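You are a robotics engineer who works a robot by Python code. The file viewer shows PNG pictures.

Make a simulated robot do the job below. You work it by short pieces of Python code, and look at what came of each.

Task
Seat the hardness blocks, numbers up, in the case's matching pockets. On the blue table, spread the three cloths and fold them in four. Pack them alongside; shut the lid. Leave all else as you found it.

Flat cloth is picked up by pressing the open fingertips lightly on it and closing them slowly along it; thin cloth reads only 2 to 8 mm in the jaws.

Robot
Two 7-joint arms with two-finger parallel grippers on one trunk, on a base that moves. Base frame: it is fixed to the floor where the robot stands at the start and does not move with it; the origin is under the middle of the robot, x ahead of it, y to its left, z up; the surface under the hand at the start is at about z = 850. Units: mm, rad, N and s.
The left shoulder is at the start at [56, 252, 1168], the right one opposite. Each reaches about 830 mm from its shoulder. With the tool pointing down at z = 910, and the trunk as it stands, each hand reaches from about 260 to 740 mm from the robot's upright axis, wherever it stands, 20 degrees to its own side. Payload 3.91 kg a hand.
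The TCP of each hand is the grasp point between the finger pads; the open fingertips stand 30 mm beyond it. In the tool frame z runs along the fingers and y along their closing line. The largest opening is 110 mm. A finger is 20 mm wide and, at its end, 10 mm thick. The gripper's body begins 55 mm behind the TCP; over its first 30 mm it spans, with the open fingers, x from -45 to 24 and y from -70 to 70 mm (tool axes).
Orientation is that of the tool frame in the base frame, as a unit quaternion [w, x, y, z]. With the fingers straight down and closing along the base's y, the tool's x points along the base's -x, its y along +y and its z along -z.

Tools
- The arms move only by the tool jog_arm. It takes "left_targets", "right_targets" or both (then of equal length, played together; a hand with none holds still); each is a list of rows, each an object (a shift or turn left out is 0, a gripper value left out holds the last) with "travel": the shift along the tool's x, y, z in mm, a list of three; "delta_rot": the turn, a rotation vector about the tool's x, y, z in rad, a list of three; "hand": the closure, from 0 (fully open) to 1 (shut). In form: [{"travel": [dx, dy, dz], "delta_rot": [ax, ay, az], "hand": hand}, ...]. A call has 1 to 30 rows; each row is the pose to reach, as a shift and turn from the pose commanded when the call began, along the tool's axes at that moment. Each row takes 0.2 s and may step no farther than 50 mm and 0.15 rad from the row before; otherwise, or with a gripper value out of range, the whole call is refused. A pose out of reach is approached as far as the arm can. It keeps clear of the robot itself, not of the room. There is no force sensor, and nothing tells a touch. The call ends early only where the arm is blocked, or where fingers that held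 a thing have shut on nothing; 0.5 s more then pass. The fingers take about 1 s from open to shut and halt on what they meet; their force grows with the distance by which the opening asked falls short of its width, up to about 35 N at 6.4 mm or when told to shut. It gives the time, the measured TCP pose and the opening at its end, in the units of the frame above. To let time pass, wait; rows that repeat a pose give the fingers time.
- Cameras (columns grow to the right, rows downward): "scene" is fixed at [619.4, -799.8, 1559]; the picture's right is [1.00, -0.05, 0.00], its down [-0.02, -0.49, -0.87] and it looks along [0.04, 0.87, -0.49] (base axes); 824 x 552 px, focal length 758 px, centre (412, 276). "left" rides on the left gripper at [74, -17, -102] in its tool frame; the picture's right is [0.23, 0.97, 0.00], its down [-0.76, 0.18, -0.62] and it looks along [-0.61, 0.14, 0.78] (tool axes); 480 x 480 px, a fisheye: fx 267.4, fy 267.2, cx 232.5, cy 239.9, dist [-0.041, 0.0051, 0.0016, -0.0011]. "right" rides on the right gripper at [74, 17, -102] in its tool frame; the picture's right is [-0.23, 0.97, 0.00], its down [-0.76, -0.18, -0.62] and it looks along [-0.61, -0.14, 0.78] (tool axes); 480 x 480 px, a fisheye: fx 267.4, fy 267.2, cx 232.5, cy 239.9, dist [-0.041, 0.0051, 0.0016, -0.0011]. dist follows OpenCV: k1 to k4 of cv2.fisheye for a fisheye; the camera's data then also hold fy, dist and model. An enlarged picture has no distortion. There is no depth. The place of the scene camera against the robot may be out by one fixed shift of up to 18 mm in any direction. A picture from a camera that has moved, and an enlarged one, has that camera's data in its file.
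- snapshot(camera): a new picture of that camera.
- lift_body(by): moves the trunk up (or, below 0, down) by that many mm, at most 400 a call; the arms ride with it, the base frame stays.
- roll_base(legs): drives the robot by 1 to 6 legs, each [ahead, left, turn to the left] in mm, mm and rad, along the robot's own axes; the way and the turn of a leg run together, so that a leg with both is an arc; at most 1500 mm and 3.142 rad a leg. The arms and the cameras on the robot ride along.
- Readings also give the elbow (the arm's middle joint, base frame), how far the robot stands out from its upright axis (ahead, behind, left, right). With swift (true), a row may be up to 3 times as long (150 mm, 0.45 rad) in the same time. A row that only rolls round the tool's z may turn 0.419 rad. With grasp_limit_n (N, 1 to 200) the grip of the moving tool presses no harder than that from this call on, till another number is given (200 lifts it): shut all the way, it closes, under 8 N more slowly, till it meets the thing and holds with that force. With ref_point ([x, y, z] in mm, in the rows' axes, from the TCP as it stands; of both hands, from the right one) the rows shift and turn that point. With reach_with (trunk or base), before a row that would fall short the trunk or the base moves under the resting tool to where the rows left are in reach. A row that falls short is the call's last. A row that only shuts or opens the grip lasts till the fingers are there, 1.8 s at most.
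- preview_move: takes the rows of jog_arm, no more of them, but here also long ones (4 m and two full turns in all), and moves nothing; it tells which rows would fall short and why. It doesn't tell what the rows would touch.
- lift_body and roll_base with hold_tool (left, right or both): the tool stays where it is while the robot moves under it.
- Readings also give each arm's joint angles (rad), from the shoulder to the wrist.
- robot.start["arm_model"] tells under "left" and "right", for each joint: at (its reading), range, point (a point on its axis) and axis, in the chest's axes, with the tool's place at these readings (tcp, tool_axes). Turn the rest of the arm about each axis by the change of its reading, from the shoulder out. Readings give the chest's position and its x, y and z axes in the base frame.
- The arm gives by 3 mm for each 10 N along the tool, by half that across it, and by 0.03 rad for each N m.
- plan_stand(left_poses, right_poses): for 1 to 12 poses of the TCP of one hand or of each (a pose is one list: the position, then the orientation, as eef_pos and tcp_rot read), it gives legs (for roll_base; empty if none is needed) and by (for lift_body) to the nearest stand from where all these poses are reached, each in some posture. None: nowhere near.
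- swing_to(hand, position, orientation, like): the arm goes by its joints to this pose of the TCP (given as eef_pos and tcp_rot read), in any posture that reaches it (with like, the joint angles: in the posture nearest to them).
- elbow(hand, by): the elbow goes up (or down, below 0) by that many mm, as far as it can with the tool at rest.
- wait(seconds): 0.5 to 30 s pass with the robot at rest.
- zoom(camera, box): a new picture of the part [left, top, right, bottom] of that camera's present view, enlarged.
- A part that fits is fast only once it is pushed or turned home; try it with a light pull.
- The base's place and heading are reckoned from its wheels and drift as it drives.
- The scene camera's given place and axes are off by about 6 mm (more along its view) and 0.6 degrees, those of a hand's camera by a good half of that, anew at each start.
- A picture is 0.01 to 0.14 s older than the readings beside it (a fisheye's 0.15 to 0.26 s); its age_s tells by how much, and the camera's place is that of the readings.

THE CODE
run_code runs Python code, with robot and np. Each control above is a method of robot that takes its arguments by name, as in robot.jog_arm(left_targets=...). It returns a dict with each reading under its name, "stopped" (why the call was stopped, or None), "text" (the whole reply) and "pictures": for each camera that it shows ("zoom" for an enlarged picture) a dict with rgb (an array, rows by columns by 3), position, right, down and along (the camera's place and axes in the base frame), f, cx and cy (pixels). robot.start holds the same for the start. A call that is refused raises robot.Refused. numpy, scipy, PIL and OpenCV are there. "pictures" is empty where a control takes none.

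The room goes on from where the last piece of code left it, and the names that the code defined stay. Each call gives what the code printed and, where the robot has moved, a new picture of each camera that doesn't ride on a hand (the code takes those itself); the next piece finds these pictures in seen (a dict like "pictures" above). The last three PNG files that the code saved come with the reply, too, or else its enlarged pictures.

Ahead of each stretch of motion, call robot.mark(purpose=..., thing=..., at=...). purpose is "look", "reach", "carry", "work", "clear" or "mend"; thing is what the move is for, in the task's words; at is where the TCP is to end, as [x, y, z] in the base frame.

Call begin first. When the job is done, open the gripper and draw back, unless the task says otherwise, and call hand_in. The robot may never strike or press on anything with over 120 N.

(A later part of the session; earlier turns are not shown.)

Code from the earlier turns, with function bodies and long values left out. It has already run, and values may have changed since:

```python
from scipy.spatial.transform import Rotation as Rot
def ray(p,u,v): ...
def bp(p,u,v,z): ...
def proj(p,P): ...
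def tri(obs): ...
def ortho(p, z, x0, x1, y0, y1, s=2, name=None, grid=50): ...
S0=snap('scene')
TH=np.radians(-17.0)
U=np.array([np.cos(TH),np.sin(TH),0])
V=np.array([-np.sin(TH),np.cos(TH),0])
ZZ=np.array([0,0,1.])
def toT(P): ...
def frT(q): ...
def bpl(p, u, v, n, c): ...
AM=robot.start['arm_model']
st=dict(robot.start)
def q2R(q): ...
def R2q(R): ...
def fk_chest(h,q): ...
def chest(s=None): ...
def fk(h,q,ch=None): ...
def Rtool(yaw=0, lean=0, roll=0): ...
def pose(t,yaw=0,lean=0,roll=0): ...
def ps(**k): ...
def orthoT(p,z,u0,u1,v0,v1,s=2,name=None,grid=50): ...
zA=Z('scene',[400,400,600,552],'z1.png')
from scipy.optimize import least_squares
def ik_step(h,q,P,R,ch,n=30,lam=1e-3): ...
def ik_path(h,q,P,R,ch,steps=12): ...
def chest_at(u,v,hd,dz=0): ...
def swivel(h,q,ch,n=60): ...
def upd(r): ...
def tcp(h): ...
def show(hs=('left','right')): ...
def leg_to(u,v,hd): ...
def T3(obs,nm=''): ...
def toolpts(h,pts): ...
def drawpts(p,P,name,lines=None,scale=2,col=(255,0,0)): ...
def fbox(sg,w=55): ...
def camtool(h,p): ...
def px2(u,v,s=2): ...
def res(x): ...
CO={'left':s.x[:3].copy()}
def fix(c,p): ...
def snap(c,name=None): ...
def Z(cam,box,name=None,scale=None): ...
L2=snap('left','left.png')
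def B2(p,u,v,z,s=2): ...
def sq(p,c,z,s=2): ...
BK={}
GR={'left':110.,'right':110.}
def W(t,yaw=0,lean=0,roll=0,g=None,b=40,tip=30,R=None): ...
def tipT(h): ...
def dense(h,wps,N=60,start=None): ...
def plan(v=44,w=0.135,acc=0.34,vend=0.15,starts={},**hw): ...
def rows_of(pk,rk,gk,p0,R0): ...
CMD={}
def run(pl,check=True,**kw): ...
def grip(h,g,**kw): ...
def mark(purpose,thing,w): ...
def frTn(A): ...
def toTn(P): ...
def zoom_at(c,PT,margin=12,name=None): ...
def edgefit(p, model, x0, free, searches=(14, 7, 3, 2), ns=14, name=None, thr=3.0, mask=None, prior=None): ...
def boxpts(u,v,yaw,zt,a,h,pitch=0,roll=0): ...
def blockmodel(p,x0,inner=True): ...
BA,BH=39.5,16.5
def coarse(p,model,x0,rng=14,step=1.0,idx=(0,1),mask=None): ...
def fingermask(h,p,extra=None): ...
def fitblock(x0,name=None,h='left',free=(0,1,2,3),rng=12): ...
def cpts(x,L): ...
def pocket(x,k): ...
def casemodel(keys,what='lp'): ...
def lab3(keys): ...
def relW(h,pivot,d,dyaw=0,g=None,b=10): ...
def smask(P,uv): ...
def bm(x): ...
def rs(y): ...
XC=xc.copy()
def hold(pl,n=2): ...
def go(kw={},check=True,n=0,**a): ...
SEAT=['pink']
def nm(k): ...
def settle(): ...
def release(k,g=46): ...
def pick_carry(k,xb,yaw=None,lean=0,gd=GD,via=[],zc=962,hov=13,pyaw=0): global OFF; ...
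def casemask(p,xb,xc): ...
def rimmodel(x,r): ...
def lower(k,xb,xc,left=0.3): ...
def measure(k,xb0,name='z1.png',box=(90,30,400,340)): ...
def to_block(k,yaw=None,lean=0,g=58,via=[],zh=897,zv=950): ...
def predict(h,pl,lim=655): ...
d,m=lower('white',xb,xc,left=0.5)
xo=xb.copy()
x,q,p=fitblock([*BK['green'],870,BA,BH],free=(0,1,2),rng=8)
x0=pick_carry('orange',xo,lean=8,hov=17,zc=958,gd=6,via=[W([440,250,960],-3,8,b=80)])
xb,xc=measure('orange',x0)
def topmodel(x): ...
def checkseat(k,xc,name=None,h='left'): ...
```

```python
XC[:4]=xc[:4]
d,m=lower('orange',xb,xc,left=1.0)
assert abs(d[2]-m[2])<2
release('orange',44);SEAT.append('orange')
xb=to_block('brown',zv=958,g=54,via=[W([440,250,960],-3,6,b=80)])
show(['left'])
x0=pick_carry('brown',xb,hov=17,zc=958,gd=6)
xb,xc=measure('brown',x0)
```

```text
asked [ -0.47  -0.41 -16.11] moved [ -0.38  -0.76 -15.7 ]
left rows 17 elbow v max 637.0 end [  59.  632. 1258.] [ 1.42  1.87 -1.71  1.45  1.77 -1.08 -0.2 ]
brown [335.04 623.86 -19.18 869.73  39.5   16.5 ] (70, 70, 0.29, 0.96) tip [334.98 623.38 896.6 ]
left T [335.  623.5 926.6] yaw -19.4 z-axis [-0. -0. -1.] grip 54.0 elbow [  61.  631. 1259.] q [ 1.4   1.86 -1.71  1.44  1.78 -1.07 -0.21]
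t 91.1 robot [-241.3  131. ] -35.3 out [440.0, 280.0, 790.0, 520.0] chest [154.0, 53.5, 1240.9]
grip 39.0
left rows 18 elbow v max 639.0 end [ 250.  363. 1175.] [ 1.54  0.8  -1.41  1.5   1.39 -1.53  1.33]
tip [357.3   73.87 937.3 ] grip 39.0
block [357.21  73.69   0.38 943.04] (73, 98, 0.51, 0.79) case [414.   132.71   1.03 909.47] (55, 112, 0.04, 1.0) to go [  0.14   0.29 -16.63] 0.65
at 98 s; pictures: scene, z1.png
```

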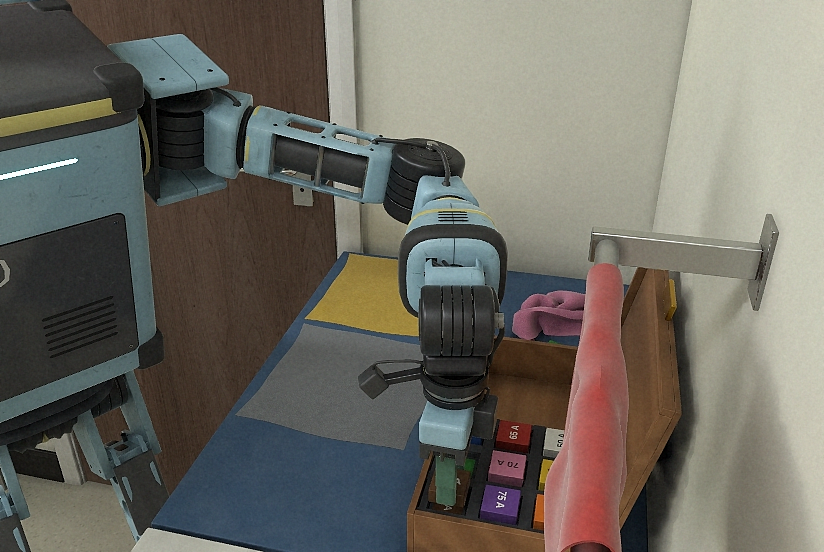

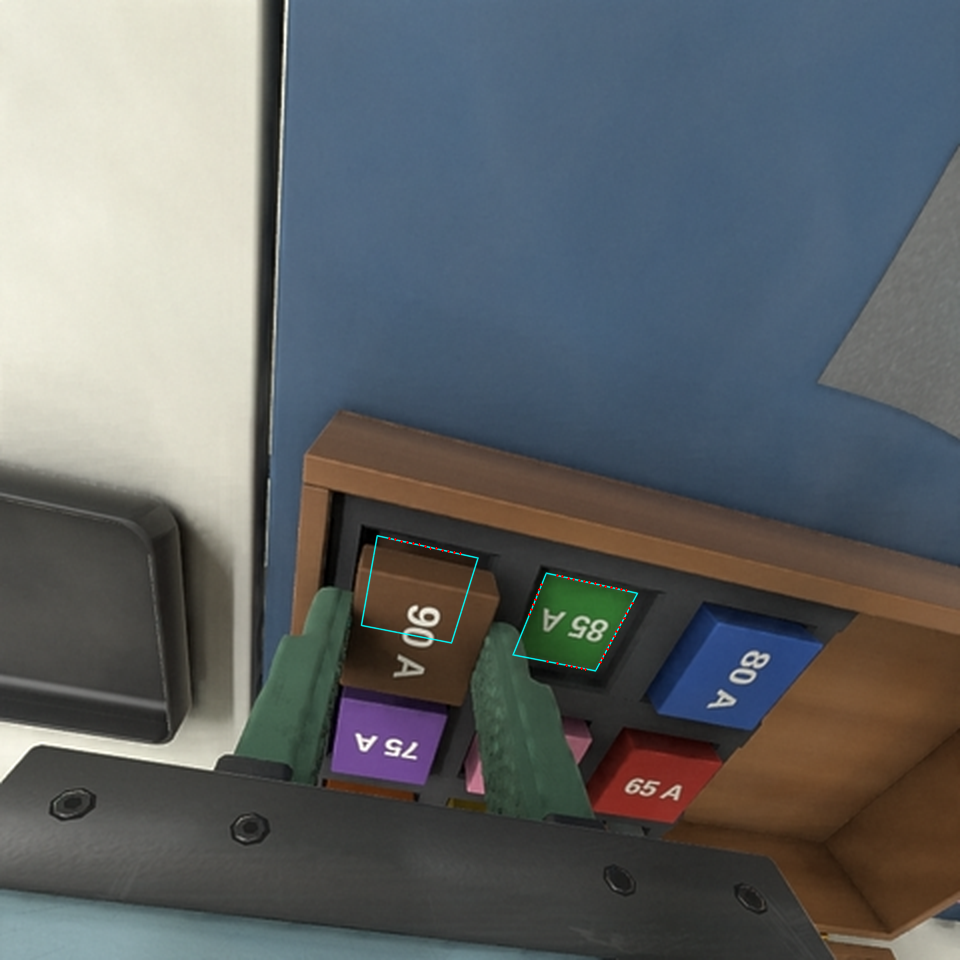

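```python
XC[:4]=xc[:4]
d,m=lower('brown',xb,xc,left=0.8)
assert abs(d[2]-m[2])<2
release('brown',44);SEAT.append('brown')
xb=to_block('green',zv=958,g=54,via=[W([395,380,960],-14,0,b=80)])
x0=pick_carry('green',xb,hov=13,zc=958,via=[W([395,380,960],-14,0,b=80)])
xb,xc=measure('green',x0)
for k in('brown','blue'):checkseat(k,xc)
ps_=Z('scene',[425,435,515,500],'z2.png')
```

```text
asked [  0.14   0.29 -15.83] moved [ -0.39   0.24 -15.6 ]
left rows 14 elbow v max 570.0 end [ 165.  557. 1209.] [ 1.36  1.45 -1.44  1.25  1.62 -1.26  0.09]
green [445.87 467.22 -19.51 870.29  39.5   16.5 ] (98, 98, 0.23, 0.87) tip [447.34 468.32 898.6 ]
grip 39.0
left rows 13 elbow v max 571.0 end [ 240.  417. 1177.] [ 1.5   0.96 -1.4   1.63  1.4  -1.51  1.3 ]
tip [355.95 131.57 931.8 ] grip 39.0
block [355.81 131.33  -0.04 938.62] (63, 98, 0.41, 0.7) case [412.96 132.69   1.04 909.22] (3, 56, 0.03, 1.0) to go [ -0.54   0.32 -13.13] 1.08
brown offset [ 2.2  0.1 -1.3] 0.7 (47, 56, 0.19, 1.0)
blue offset [1.5 0.4 1.1] 0.3 (38, 56, 0.04, 1.0)
at 110 s; pictures: scene, z1.png, z2.png
```

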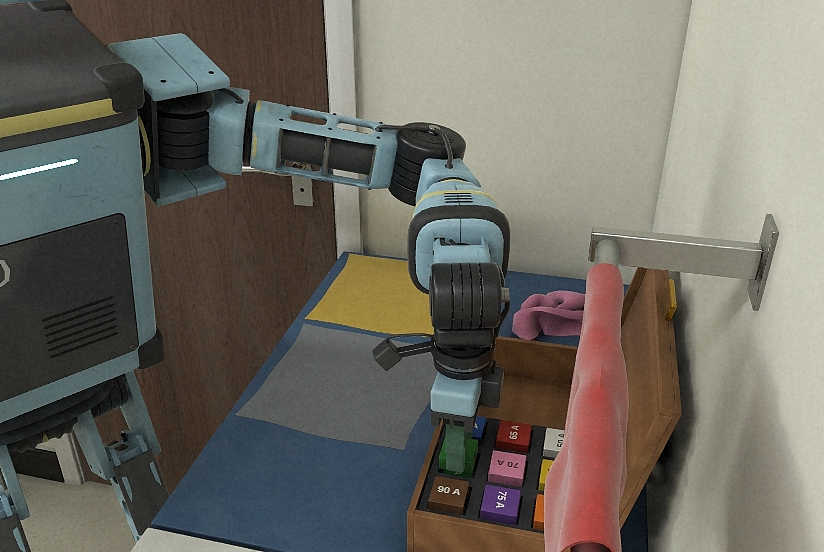

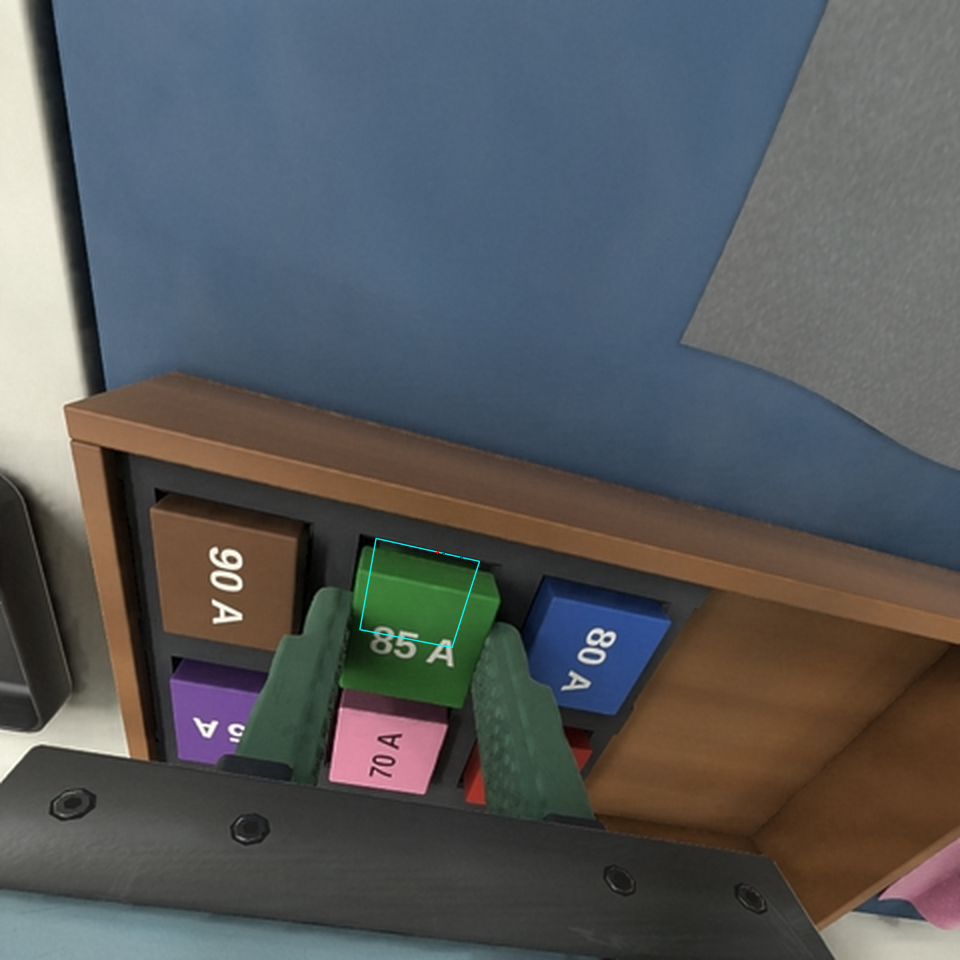

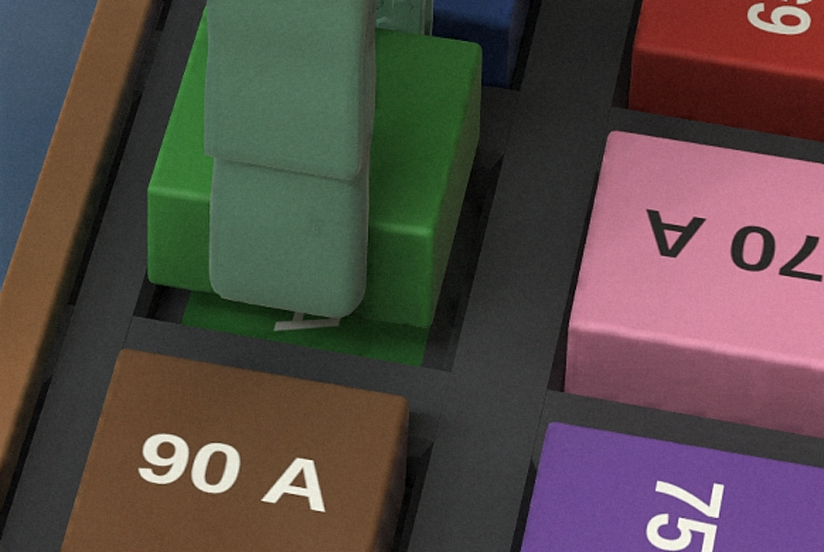

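```python
xc=XC.copy();xc[0]=414.3
d,m=lower('green',xb,xc,left=0.6)
assert abs(d[2]-m[2])<2
release('green',45);SEAT.append('green')
ps_=Z('scene',[420,400,580,545],'z2.png')
show()
# cloth outlines from the high views
_=orthoT(L2,852,-50,600,-50,760,1.3,'o1.png')
```

```text
asked [  0.8    0.34 -12.28] moved [  0.78   0.75 -11.9 ]
left T [356.6 132.1 949.9] yaw 2.2 z-axis [ 0.    0.01 -1.  ] grip 45.0 elbow [ 240.  415. 1171.] q [ 1.48  0.95 -1.4   1.62  1.38 -1.49  1.32]
right T [ -32.6 -243.6 1211.7] yaw -35.7 z-axis [ 0.  0. -1.] grip 110.0 elbow [-262. -399. 1264.] q [ 1.86  0.71 -1.11  1.96 -1.32  2.01 -1.81]
t 111.6 robot [-241.3  131. ] -35.3 out [540.0, 280.0, 580.0, 520.0] chest [154.6, 53.0, 1239.8]
at 112 s; pictures: scene, z2.png, o1.png
```

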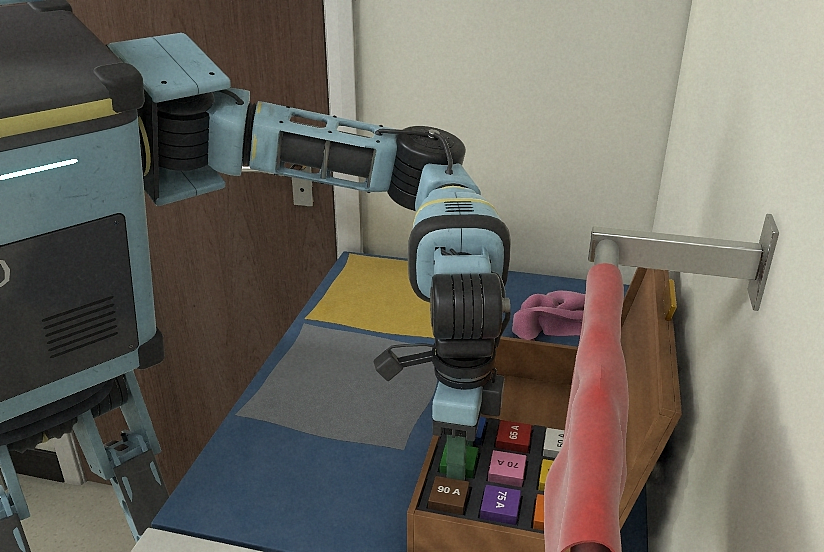

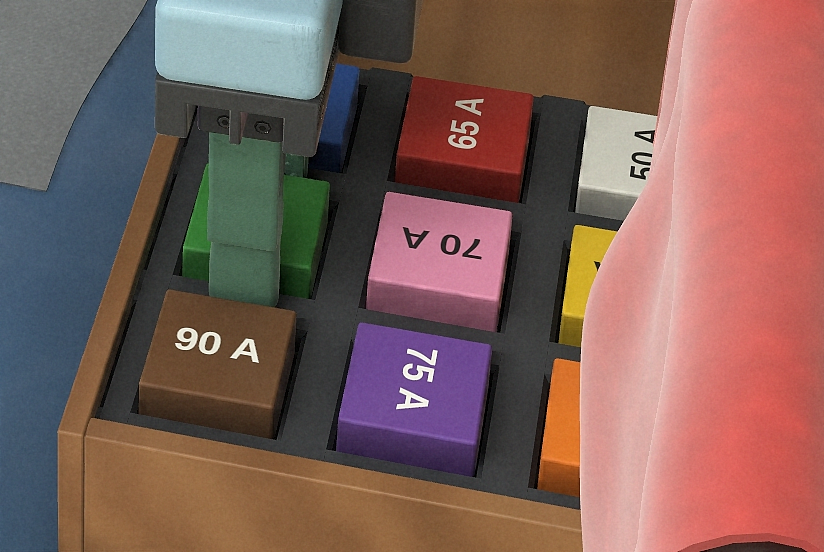

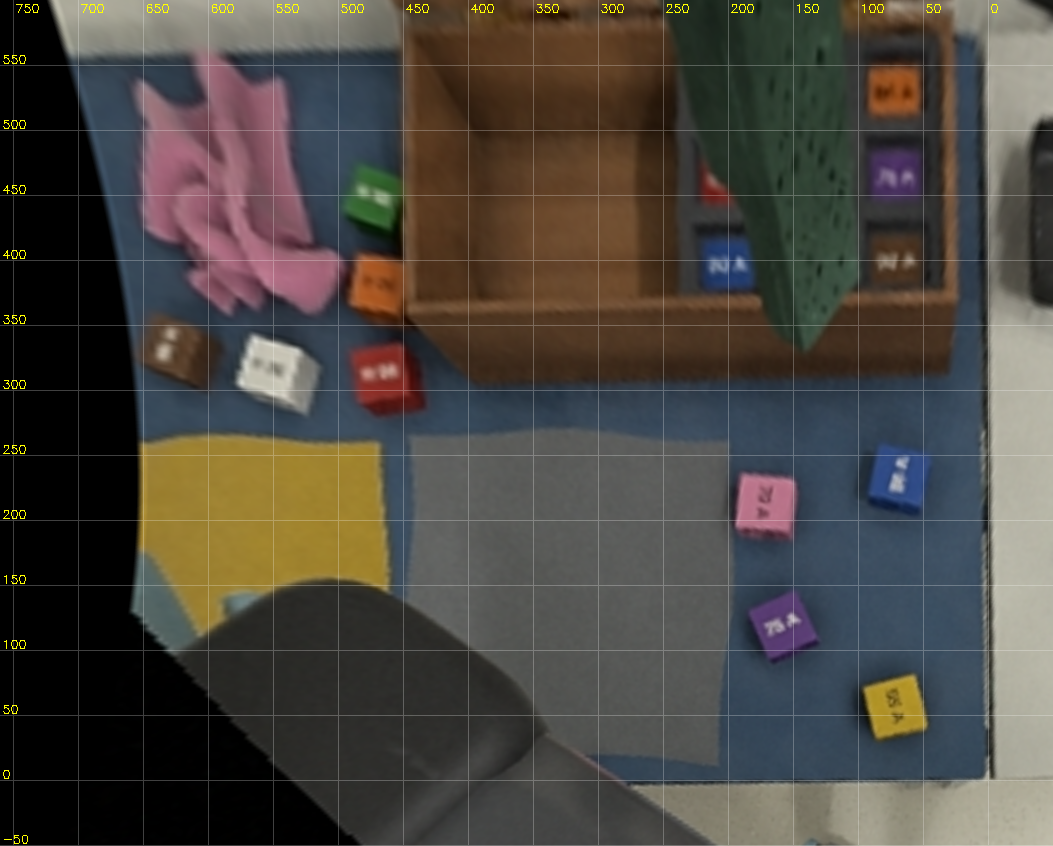

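```python
def vcam(f,cx,cy): p=dict(S0);p.update(f=f,cx=cx,cy=cy);return p
v3=vcam(2314.2,799.6,-290.3);v2=vcam(2314.2,-54.9,111.2)
def diagc(c):
    h=[np.r_[a,1] for a in c];x=np.cross(np.cross(h[0],h[2]),np.cross(h[1],h[3]));return x[:2]/x[2]
OB=[(v3,diagc([(163,295),(260,296),(245,365),(140,364)]),[59.8,75.1,867.8]),(v3,diagc([(374,192),(464,186),(469,249),(375,255)]),[121.8,160.2,867.7]),
(v3,diagc([(607,197),(690,218),(656,277),(570,255)]),[211.5,172,867.6]),(v3,diagc([(582,369),(667,402),(616,471),(529,436)]),[232.2,70.1,868.8]),
(v2,diagc([(147,198),(212,217),(180,251),(117,230)]),[317.7,547.9,870.4]),(v2,diagc([(205,137),(263,154),(232,182),(172,165)]),[335,623.9,869.7])]
for k,uv in(('blue',(349,104)),('red',(517,130)),('green',(321,215)),('brown',(291,339)),('purple',(474,374))):
    OB.append((zA,np.array(uv),pocket(XC,k)+[16.5,17.1,0]))
def adj(p,y):
    p=dict(p);R=Rot.from_rotvec(np.array(y[3:6])/1000).as_matrix();p['position']=p['position']+y[:3]
    for k in('right','down','along'):p[k]=R@p[k]
    return p
def rs(y): return np.r_[np.concatenate([(proj(adj(p,y),frT(P))[0]-uv)/p['f']*1100 for p,uv,P in OB]),y[:3]/12,y[3:]/12]
s=least_squares(rs,np.zeros(6));SC=s.x.copy();print(SC,s.fun[:-6].round(1))
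def fix(c,p):
    p=dict(p)
    if c in CO: p['position']=p['position']+tcp(c)[1]@CO[c]
    elif c=='scene': p=adj(p,SC)
    return p
S0c=adj(S0,SC)
print('grey',[toT(bp(S0c,u,v,852.5)).round(1) for u,v in((235,414),(404,449),(447,347),(303,324))])
print('yellow',[toT(bp(S0c,u,v,852.5)).round(1) for u,v in((304,319),(448,340),(474,268),(350,253))])
print('table',[toT(bp(S0c,u,v,851.5)).round(1) for u,v in((152,526),(345,252))])
x,y,hd=st['robot x, y, heading'];c,Cm=chest();Rz=Rot.from_euler('z',hd).as_matrix();CH60=(Rz.T@(c-[x,y,0]),Rz.T@Cm);print(CH60)
CH0=(np.array([37.4,0.1,1175.5]),np.array([[0.9159, 0.0, -0.4014], [0.0, 1.0, 0.0], [0.4014, 0.0, 0.9159]]).T)
def chest_at(u,v,hd,CH):
    Rz=Rot.from_euler('z',TH+np.radians(hd)).as_matrix();return frT([u,v,0])+Rz@CH[0],Rz@CH[1]
def RT(yaw=0,du=0,dv=0):
    # hand leaning: fingers point toward +u by du, toward +v by dv (deg), after the yaw
    a=np.radians(du)*(-V)+np.radians(dv)*U
    return Rot.from_rotvec(a).as_matrix()@Rtool(yaw)
print(RT(-90,30,0)[:,2]@U,RT(-90,0,30)[:,2]@V)
def trystand(stand,CH,seqs,q0=None):
    ch=chest_at(*stand,CH);print('stand',stand,'z',CH[0][2].round())
    for h,seq in seqs.items():
        q=np.array((q0 or {}).get(h,st[h+'_joint angles']));lo,hi=np.array(AM[h]['range']).T
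        for t,R in seq:
            q,e=ik_path(h,q,frT(t)-30*R[:,2],R,ch);bad=[i+1 for i in range(7) if not lo[i]+0.03<q[i]<hi[i]-0.03]
            print('  ',h,t,'err',round(e,3),q,'elbow',toT(fk(h,q,ch)[2][3]).round(),'LIM' if bad else '',bad or '')
seqs={'left':[([148,420,930],RT(-90)),([148,420,852],RT(-90)),([280,400,1000],RT(-90)),([130,400,856],RT(-90,30)),([30,380,852],RT(-90)),([148,495,852],RT(-90))],
'right':[([148,240,930],RT(90)),([148,240,852],RT(90)),([280,220,1000],RT(90)),([130,220,856],RT(90,30)),([195,310,852],RT(0)),([230,20,856],RT(0,0,30))]}
for CH in(CH0,CH60):
    trystand((-290,130,10),CH,seqs)
```

```text
[ 9.98 -1.37 -4.33  4.38 -9.2   3.63] [-0.5  0.2  1.4 -0.4 -1.2  0.9 -0.5 -0.2  1.3 -1.2 -0.7  0.1 -0.1  0.9 -1.7  1.   0.6  0.4  0.9 -0.3  0.6 -1.4]
grey [array([ 17.1, 212.3, 852.5]), array([268.2, 204.8, 852.5]), array([273.4, 455. , 852.5]), array([ 23.2, 457.7, 852.5])]
yellow [array([ 19. , 472.9, 852.5]), array([270.7, 475.1, 852.5]), array([267.5, 729.9, 852.5]), array([ 17.2, 725.6, 852.5])]
table [array([ 13. ,  -0.2, 851.5]), array([  5.5, 728.9, 851.5])]
(array([   1.56,    3.98, 1239.8 ]), array([[ 0.97, -0.  ,  0.23],
       [ 0.  ,  1.  ,  0.  ],
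       [-0.23,  0.  ,  0.97]]))
0.49999999999999994 0.4999999999999999
stand (-290, 130, 10) z 1176.0
   left [148, 420, 930] err 0.0 [ 1.81  0.78 -1.4   1.87  1.47 -1.65 -0.67] elbow [ -65.  642. 1128.]  
   left [148, 420, 852] err 0.0 [ 1.69  0.77 -1.47  1.83  1.34 -1.52 -0.69] elbow [ -70.  638. 1094.]  
   left [280, 400, 1000] err 0.0 [ 1.97  0.42 -1.38  1.21  1.49 -1.74 -0.96] elbow [  14.  549. 1170.]  
   left [130, 400, 856] err 0.0 [ 1.57  0.94 -1.55  2.28  0.69 -1.31 -0.31] elbow [-124.  671. 1081.]  
   left [30, 380, 852] err 0.0 [ 1.64  0.88 -1.52  2.28  1.26 -1.55 -0.34] elbow [-101.  659. 1088.]  
   left [148, 495, 852] err 0.0 [ 1.7   0.91 -1.48  1.78  1.37 -1.48 -0.88] elbow [-106.  667. 1106.]  
   right [148, 240, 930] err 0.0 [ 1.77  0.13 -1.37  1.61 -1.78  1.75 -3.09] elbow [ 133.  -64. 1102.] LIM [7]
   right [148, 240, 852] err 0.0 [ 1.66  0.13 -1.46  1.57 -1.9   1.63 -3.13] elbow [ 123.  -68. 1063.] LIM [7]
   right [280, 220, 1000] err 0.0 [ 1.94  0.08 -1.31  1.1  -1.73  1.78 -3.54] elbow [ 137.  -47. 1161.] LIM [7]
   right [130, 220, 856] err 0.0 [ 1.7   0.14 -1.7   1.95 -2.37  1.74 -2.73] elbow [ 126.  -69. 1071.]  
   right [195, 310, 852] err 0.0 [ 1.53 -0.16 -1.17  1.1  -2.19  1.74 -1.85] elbow [  86.   23. 1036.]  
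   right [230, 20, 856] err 0.0 [ 1.08  0.81 -0.71  1.83 -1.77  1.4  -2.27] elbow [  14. -303.  990.]  
stand (-290, 130, 10) z 1240.0
   left [148, 420, 930] err 0.0 [ 1.59  0.7  -1.53  1.69  1.4  -1.49 -0.76] elbow [ -84.  622. 1178.]  
   left [148, 420, 852] err 0.0 [ 1.48  0.66 -1.59  1.59  1.3  -1.36 -0.79] elbow [ -84.  611. 1144.]  
   left [280, 400, 1000] err 0.0 [ 1.74  0.31 -1.48  0.97  1.48 -1.59 -1.09] elbow [  -6.  515. 1216.]  
   left [130, 400, 856] err 0.0 [ 1.36  0.85 -1.66  2.05  0.59 -1.14 -0.31] elbow [-140.  651. 1129.]  
   left [30, 380, 852] err 0.0 [ 1.43  0.8  -1.66  2.06  1.17 -1.39 -0.43] elbow [-120.  641. 1140.]  
   left [148, 495, 852] err 0.0 [ 1.5   0.79 -1.6   1.54  1.36 -1.31 -0.96] elbow [-111.  640. 1156.]  
   right [148, 240, 930] err 0.0 [ 1.54  0.12 -1.48  1.45 -1.84  1.59 -3.22] elbow [  94.  -64. 1151.] LIM [7]
   right [148, 240, 852] err 0.0 [ 1.43  0.1  -1.56  1.35 -1.93  1.47 -3.27] elbow [  81.  -58. 1114.] LIM [7]
   right [280, 220, 1000] err 0.0 [ 1.71  0.01 -1.41  0.88 -1.75  1.63 -3.68] elbow [  96.  -28. 1207.] LIM [7]
   right [130, 220, 856] err 0.0 [ 1.46  0.14 -1.8   1.76 -2.46  1.56 -2.78] elbow [  84.  -74. 1116.]  
   right [195, 310, 852] err 0.0 [ 1.34 -0.25 -1.24  0.75 -2.2   1.53 -2.03] elbow [  38.   46. 1103.]  
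   right [230, 20, 856] err 0.0 [ 0.95  0.75 -0.86  1.58 -1.77  1.25 -2.43] elbow [  -8. -286. 1052.]
at 112 s; pictures: none, as the robot has not moved
```

```python
def future(w,stand):
    x,y,h0=st['robot x, y, heading'];Rz=Rot.from_euler('z',h0-(TH+np.radians(stand[2]))).as_matrix()
    w=dict(w);w['p']=np.array([x,y,0])+Rz@(w['p']-frT([stand[0],stand[1],0]));w['R']=Rz@w['R'];return w
def here(h,d=(0,0,0),g=None,b=20): return relW(h,tipT(h),d,0,g,b)
SC_=(-290,125,10)
wl=future(W([148,422,955],R=RT(-90),g=54),SC_);wr=future(W([143,238,955],R=RT(-90),g=54),SC_)
print(toT(wl['p']),toT(wr['p']))
pl=plan(left=[here('left',(0,0,48),b=25),wl],right=[here('right',(8,8,-15)),wr])
predict('left',pl);predict('right',pl)
mark('clear',nm('green'),wl)
r=run(pl);show()
```

```text
[277.84  28.44 985.  ] [143.51 -97.4  985.  ]
left rows 21 elbow v max 417.0 end [ 254.  336. 1186.] [ 1.62  0.72 -1.49  1.7   1.42 -1.55 -0.77]
right rows 21 elbow v max -278.0 end [-106. -278. 1160.] [ 1.57  0.11 -1.45  1.47 -1.82  1.64 -0.06]
left T [277.2  28.8 985.4] yaw -135.5 z-axis [-0. -0. -1.] grip 54.0 elbow [ 254.  337. 1185.] q [ 1.61  0.73 -1.48  1.71  1.42 -1.55 -0.77]
right T [142.7 -97.  985. ] yaw -135.2 z-axis [-0.  0. -1.] grip 55.0 elbow [-101. -284. 1209.] q [ 1.74  0.12 -1.66  1.48 -1.63  1.46 -0.03]
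t 116.3 robot [-241.3  131. ] -35.3 out [540.0, 280.0, 520.0, 320.0] chest [154.6, 53.0, 1239.9]
at 116 s; pictures: scene
```

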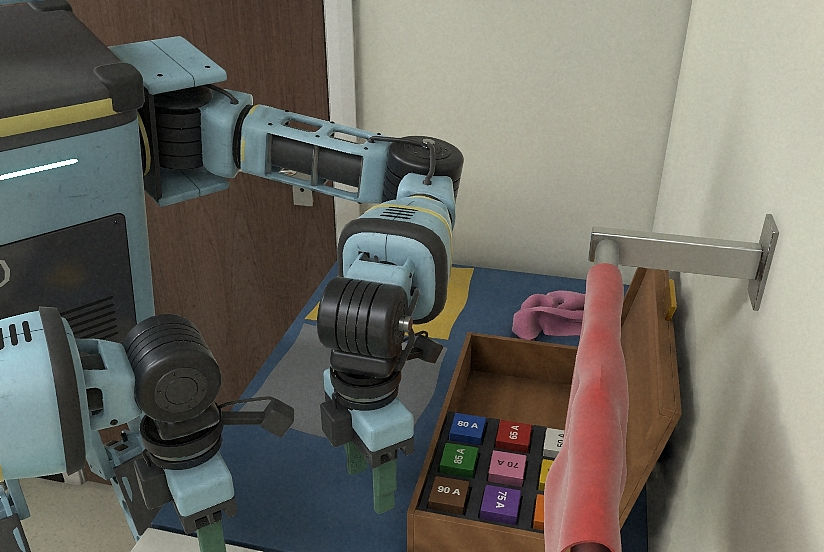

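```python
# how far has the scene camera seen the left hand before the drive (for re-registering)
lg=leg_to(*SC_);print(lg)
mark('reach','grey cloth',W([148,422,955],R=RT(-90)))
r=upd(robot.roll_base(legs=[lg]));settle();show()
L7=snap('left','left.png');R7=snap('right','right.png')
```

```text
[-47.40183270388327, -16.917409219734626, 0.7908269523603969]
left T [147.7 428.9 985.5] yaw -89.5 z-axis [ 0. -0. -1.] grip 54.0 elbow [ -90.  626. 1185.] q [ 1.61  0.73 -1.48  1.71  1.42 -1.55 -0.77]
right T [144.5 244.6 985. ] yaw -89.3 z-axis [-0.  0. -1.] grip 55.0 elbow [ 109.  -61. 1209.] q [ 1.74  0.12 -1.66  1.48 -1.63  1.46 -0.04]
t 119.4 robot [-290.2  127.9] 10.5 out [540.0, 280.0, 520.0, 320.0] chest [108.2, 65.8, 1239.7]
at 119 s; pictures: scene, left.png, right.png
```

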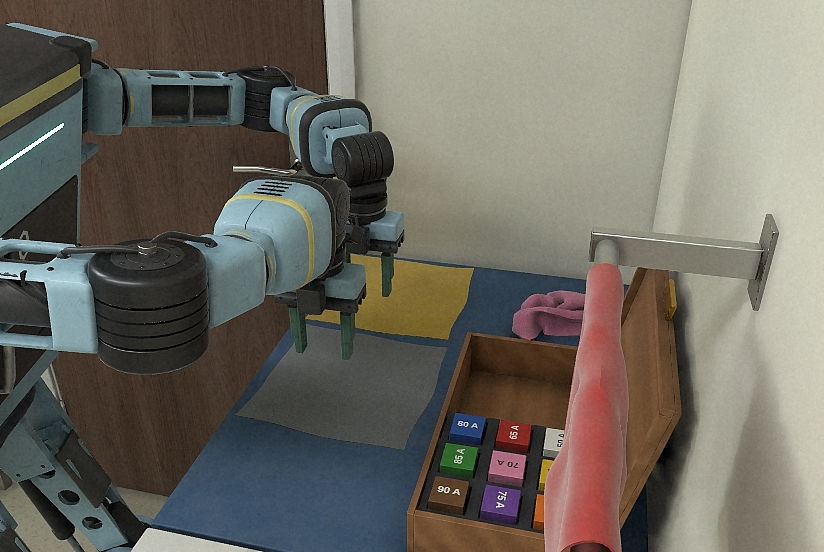

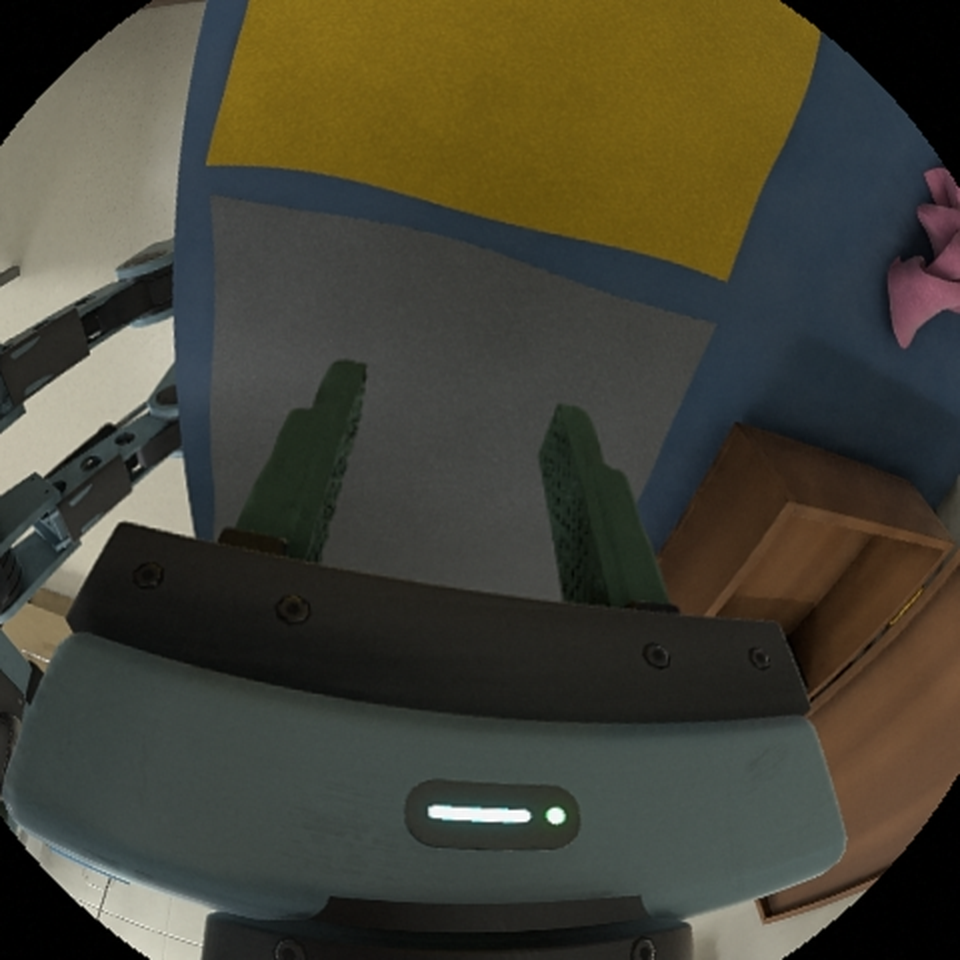

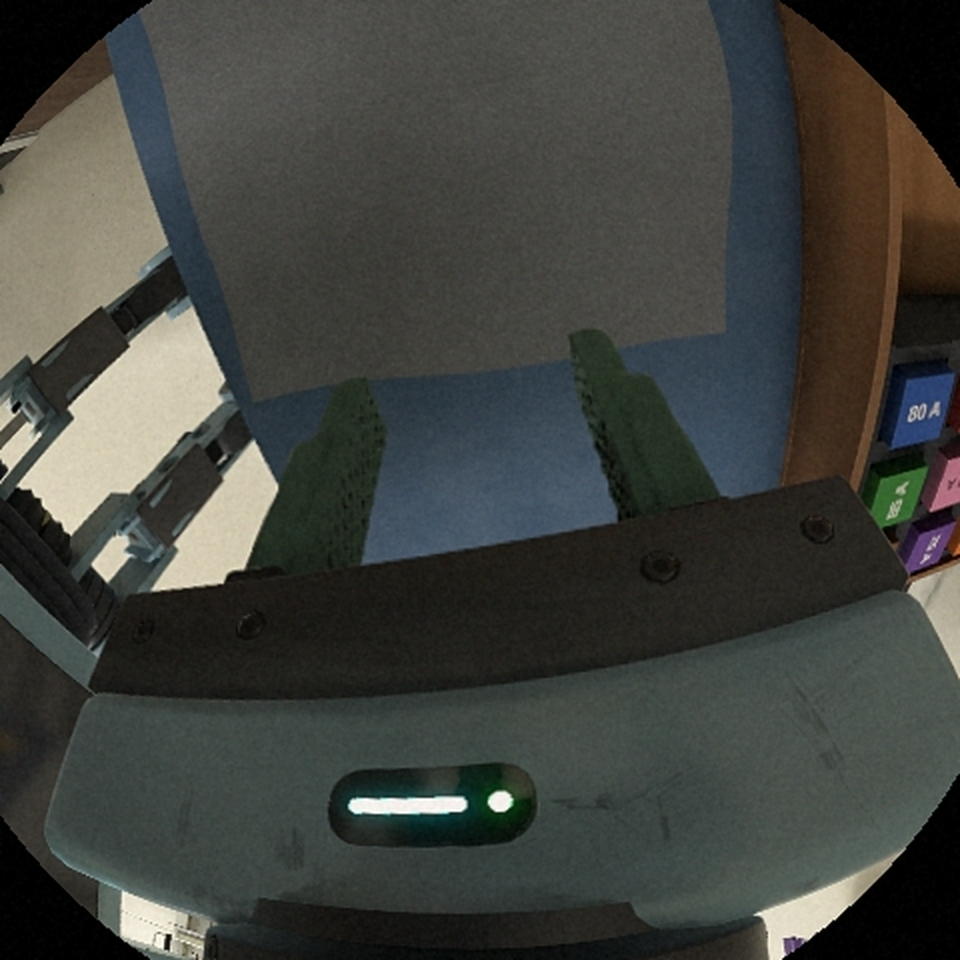

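```python
for z in(849,852,855):
    a,b=B2(L7,210,196,z),B2(L7,716,324,z);c,d=B2(R7,253,403,z),B2(R7,726,331,z)
    print(z,'L',a,b,np.linalg.norm(a-b).round(1),'R',c,d,np.linalg.norm(c-d).round(1))
print('case corner L',B2(L7,738,422,852),B2(L7,790,502,924),'edge',B2(L7,176,250,852),B2(R7,200,325,852),'case R',B2(R7,800,300,852))
a=orthoT(L7,852,-20,340,300,660,2,'o1.png');b=orthoT(R7,852,-20,340,100,460,2,'o2.png')
```

```text
849 L [ 20.61 457.82 849.  ] [275.32 450.87 849.  ] 254.8 R [ 16.65 206.95 849.  ] [267.66 198.01 849.  ] 251.2
852 L [ 22.   458.43 852.  ] [273.49 451.58 852.  ] 251.6 R [ 18.45 208.3  852.  ] [266.26 199.48 852.  ] 248.0
855 L [ 23.39 459.04 855.  ] [271.65 452.28 855.  ] 248.4 R [ 20.24 209.65 855.  ] [264.86 200.94 855.  ] 244.8
case corner L [316.15 402.19 852.  ] [313.17 403.44 924.  ] edge [  5.04 429.82 852.  ] [  8.01 259.2  852.  ] case R [312.24 213.27 852.  ]
at 119 s; pictures: o1.png, o2.png
```

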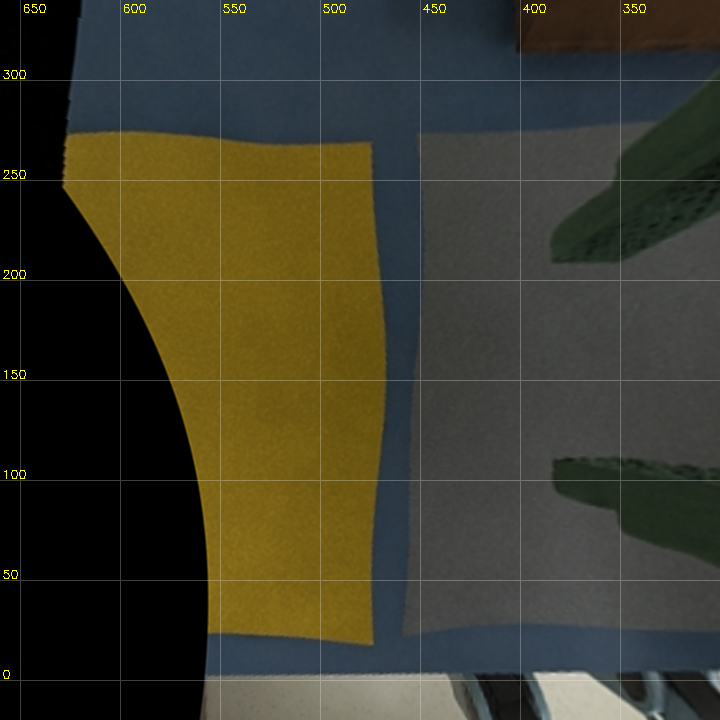

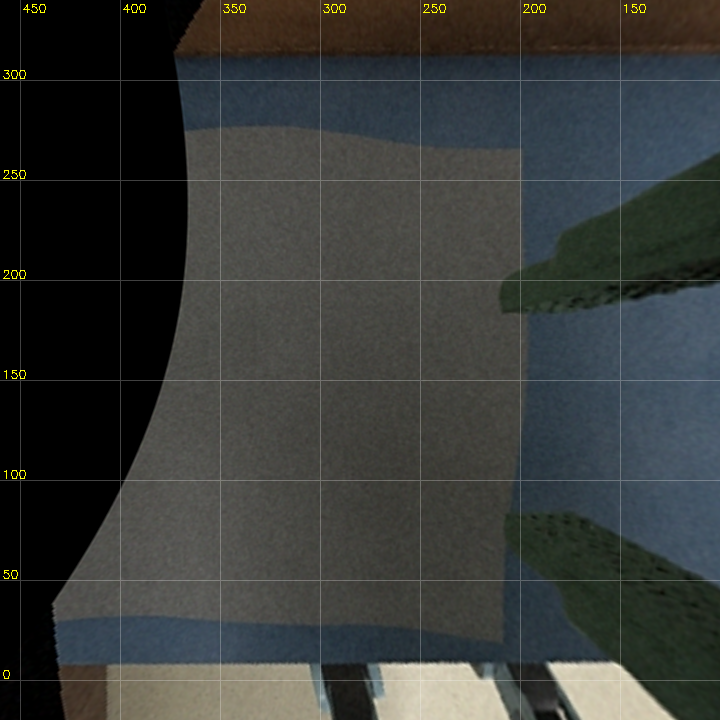

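```python
def cmdtip(h): p,R=CMD[h];return toT(p+30*R[:,2])
def report(hs=('left','right')):
    for h in hs:
        p,R=tcp(h);print(h,'tip',tipT(h).round(1),'meas-cmd',(tipT(h)-cmdtip(h)).round(1),'rot err',np.degrees(Rot.from_matrix(CMD[h][1].T@R).as_rotvec()).round(2),'grip',st[h+'_grip_width'],'elbow',toT(st[h+'_elbow']).round())
Rq=RT(-91.5)
wl=[W([150,417,862],R=Rq,g=50,b=0),W([150,417,849.5],R=Rq)];wr=[W([144.5,236,860],R=Rq,g=50,b=0),W([144.5,236,847.5],R=Rq)]
mark('reach','grey cloth',wl[-1])
pl=plan(left=wl,right=wr,acc=0.2,vend=0.06,v=36);print(pl['left'][0][:,2]-30)
r=run(hold(pl,1),grasp_limit_n=15);report()
L8=snap('left','left.png');R8=snap('right','right.png')
```

```text
[944.9  928.77 907.63 888.3  872.84 861.25 853.4  849.5 ]
left tip [150.9 416.9 854.4] meas-cmd [ 0.9 -0.1  4.9] rot err [-0.25 -0.04  0.05] grip 49.3 elbow [ -85.  606. 1136.]
right tip [143.7 236.3 849.8] meas-cmd [-0.8  0.3  2.3] rot err [-0.07  0.09  0.14] grip 49.4 elbow [  98.  -58. 1152.]
at 122 s; pictures: scene, left.png, right.png
```

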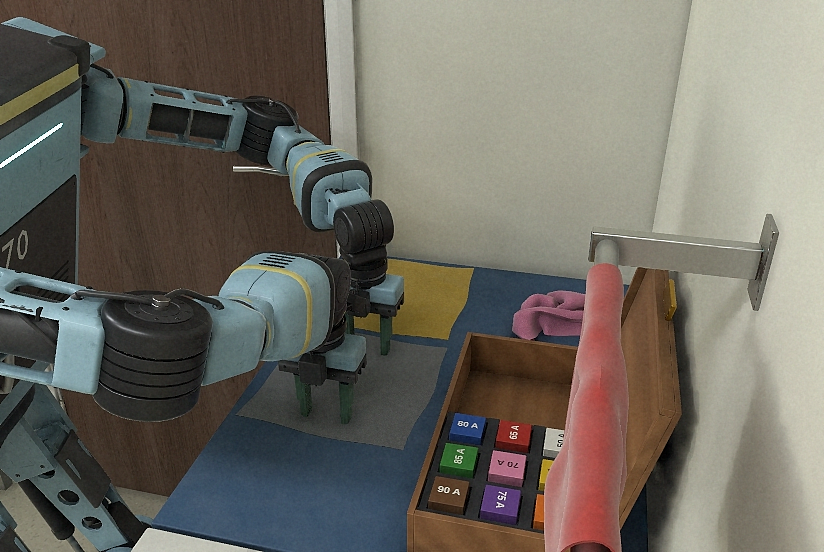

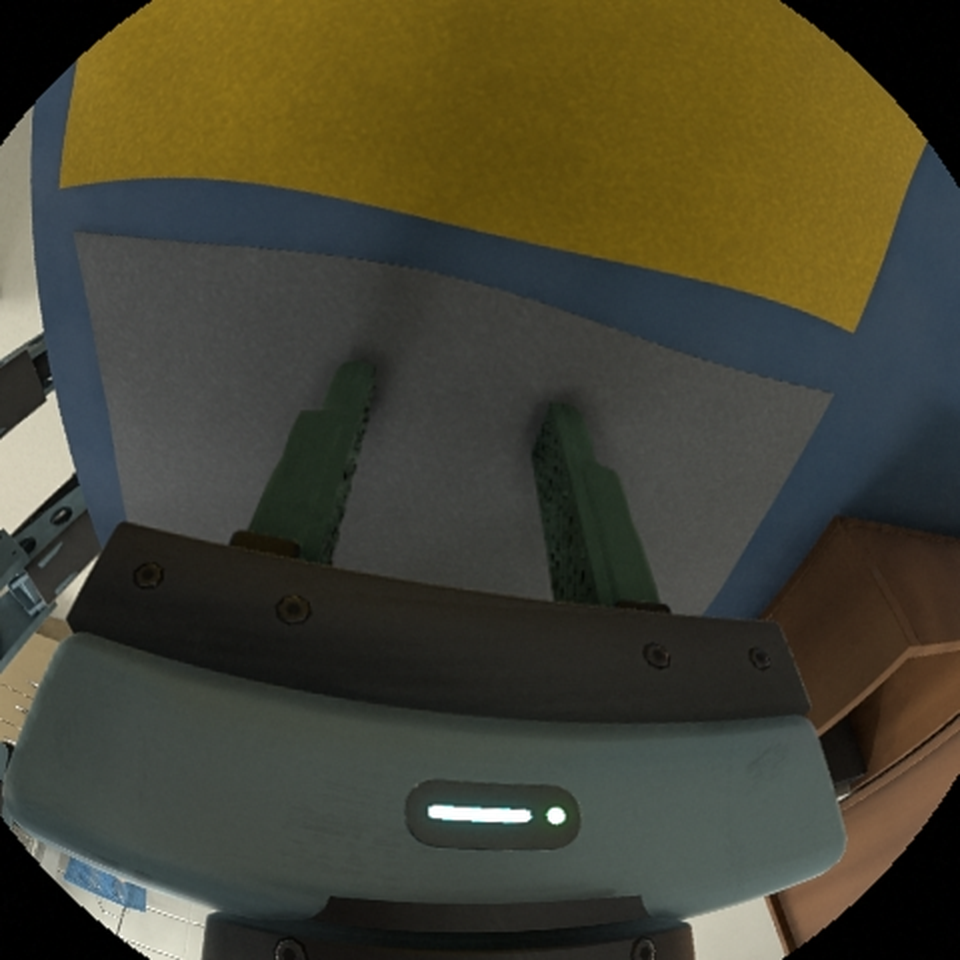

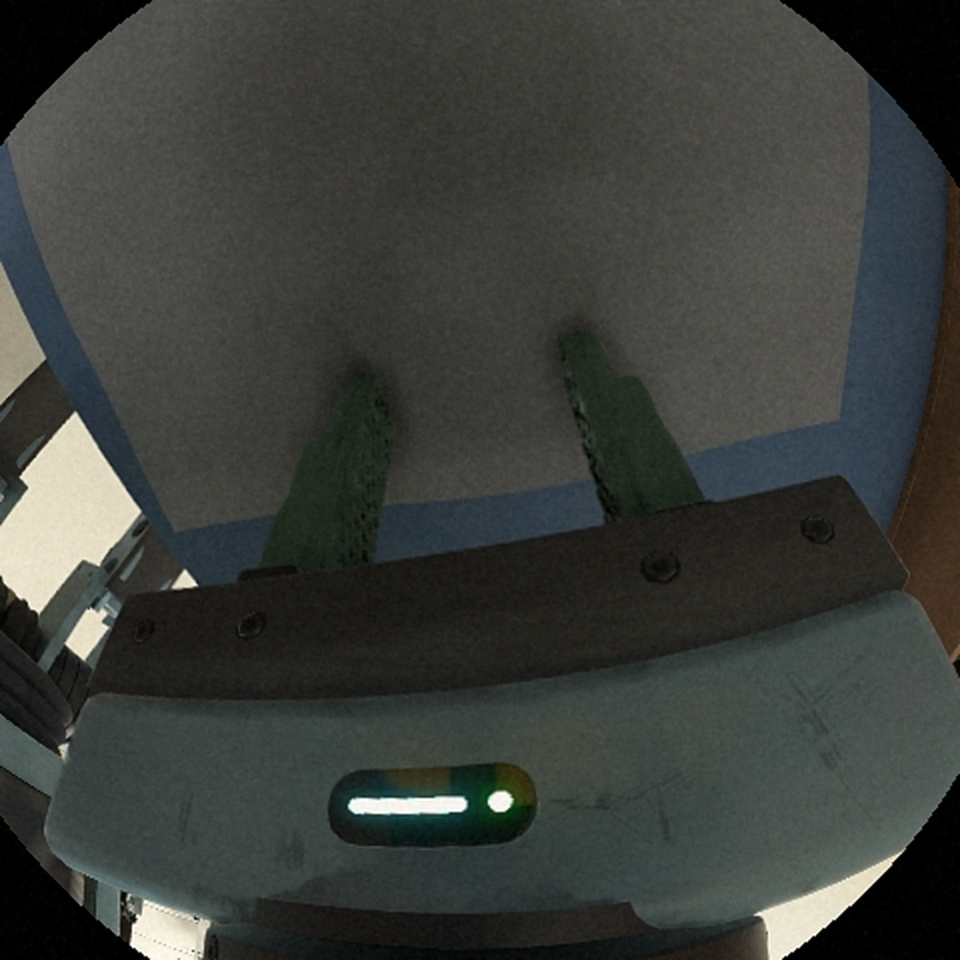

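```python
def pinch(hs,dz={},step=6,move={},**kw):
    g0=max(GR[h] for h in hs);n=int(np.ceil((g0-13)/step))
    pl={}
    for h in hs:
        gs=np.r_[np.linspace(GR[h],13,n+1)[1:],0,0];p0,R0=CMD[h];mv=np.array(move.get(h,(0,0)),float)
        fr=1-gs/GR[h]
        pk=p0+dz.get(h,0)*ZZ+fr[:,None]*(mv[0]*U+mv[1]*V)
        pl[h]=(pk,np.repeat(R0[None],len(gs),0),gs,p0,R0)
    return run(pl,check=False,**kw)
mark('work','grey cloth',CMD['left'][0])
r=pinch(['left','right'],dz={'left':2});report()
L8=snap('left','left.png');R8=snap('right','right.png')
ps_=Z('scene',[220,290,470,460],'z2.png')
```

```text
STOPPED: stopped in row 4 (left hand): the held thing left the tool; the commanded pose is now the measured one
t: 124.0
left_eef_pos: [608.4, 210.5, 884.8]
left_tcp_rot: [0.002, 0.812, 0.584, 0.001]
left_grip_width: 27.0
left_joint angles: [1.445, 0.653, -1.532, 1.593, 1.274, -1.395, -0.82]
left_elbow: [439.0, 461.1, 1135.8]
right_eef_pos: [551.5, 40.1, 880.2]
right_tcp_rot: [-0.001, 0.813, 0.583, 0.001]
right_grip_width: 29.9
right_joint angles: [1.574, 0.101, -1.765, 1.382, -1.761, 1.314, -0.03]
right_elbow: [421.1, -228.0, 1152.9]
left joints allow a turn about the tool's z of: [2.094, -4.363]
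right joints allow a turn about the tool's z of: [3.491, -2.967]
trunk travel left (down, up): [-488.0, 26.0]
robot x, y, heading: [102.9, 63.1, -0.114]
stands out: [540.0, 280.0, 500.0, 320.0]
chest position: [108.3, 65.5, 1239.7]
chest axes: [[0.9662, -0.1089, -0.2337], [0.112, 0.9937, 0.0], [0.2322, -0.0262, 0.9723]]
stopped in row 4 (left hand): the held thing left the tool; the commanded pose is now the measured one
left tip [150.3 416.6 854.8] meas-cmd [ 0.3 -0.4  3.3] rot err [-0.25 -0.04  0.05] grip 27.0 elbow [ -85.  607. 1136.]
right tip [145.6 237.1 850.2] meas-cmd [1.1 1.1 2.7] rot err [0.03 0.16 0.21] grip 29.9 elbow [  99.  -57. 1153.]
at 124 s; pictures: scene, left.png, right.png, z2.png
```

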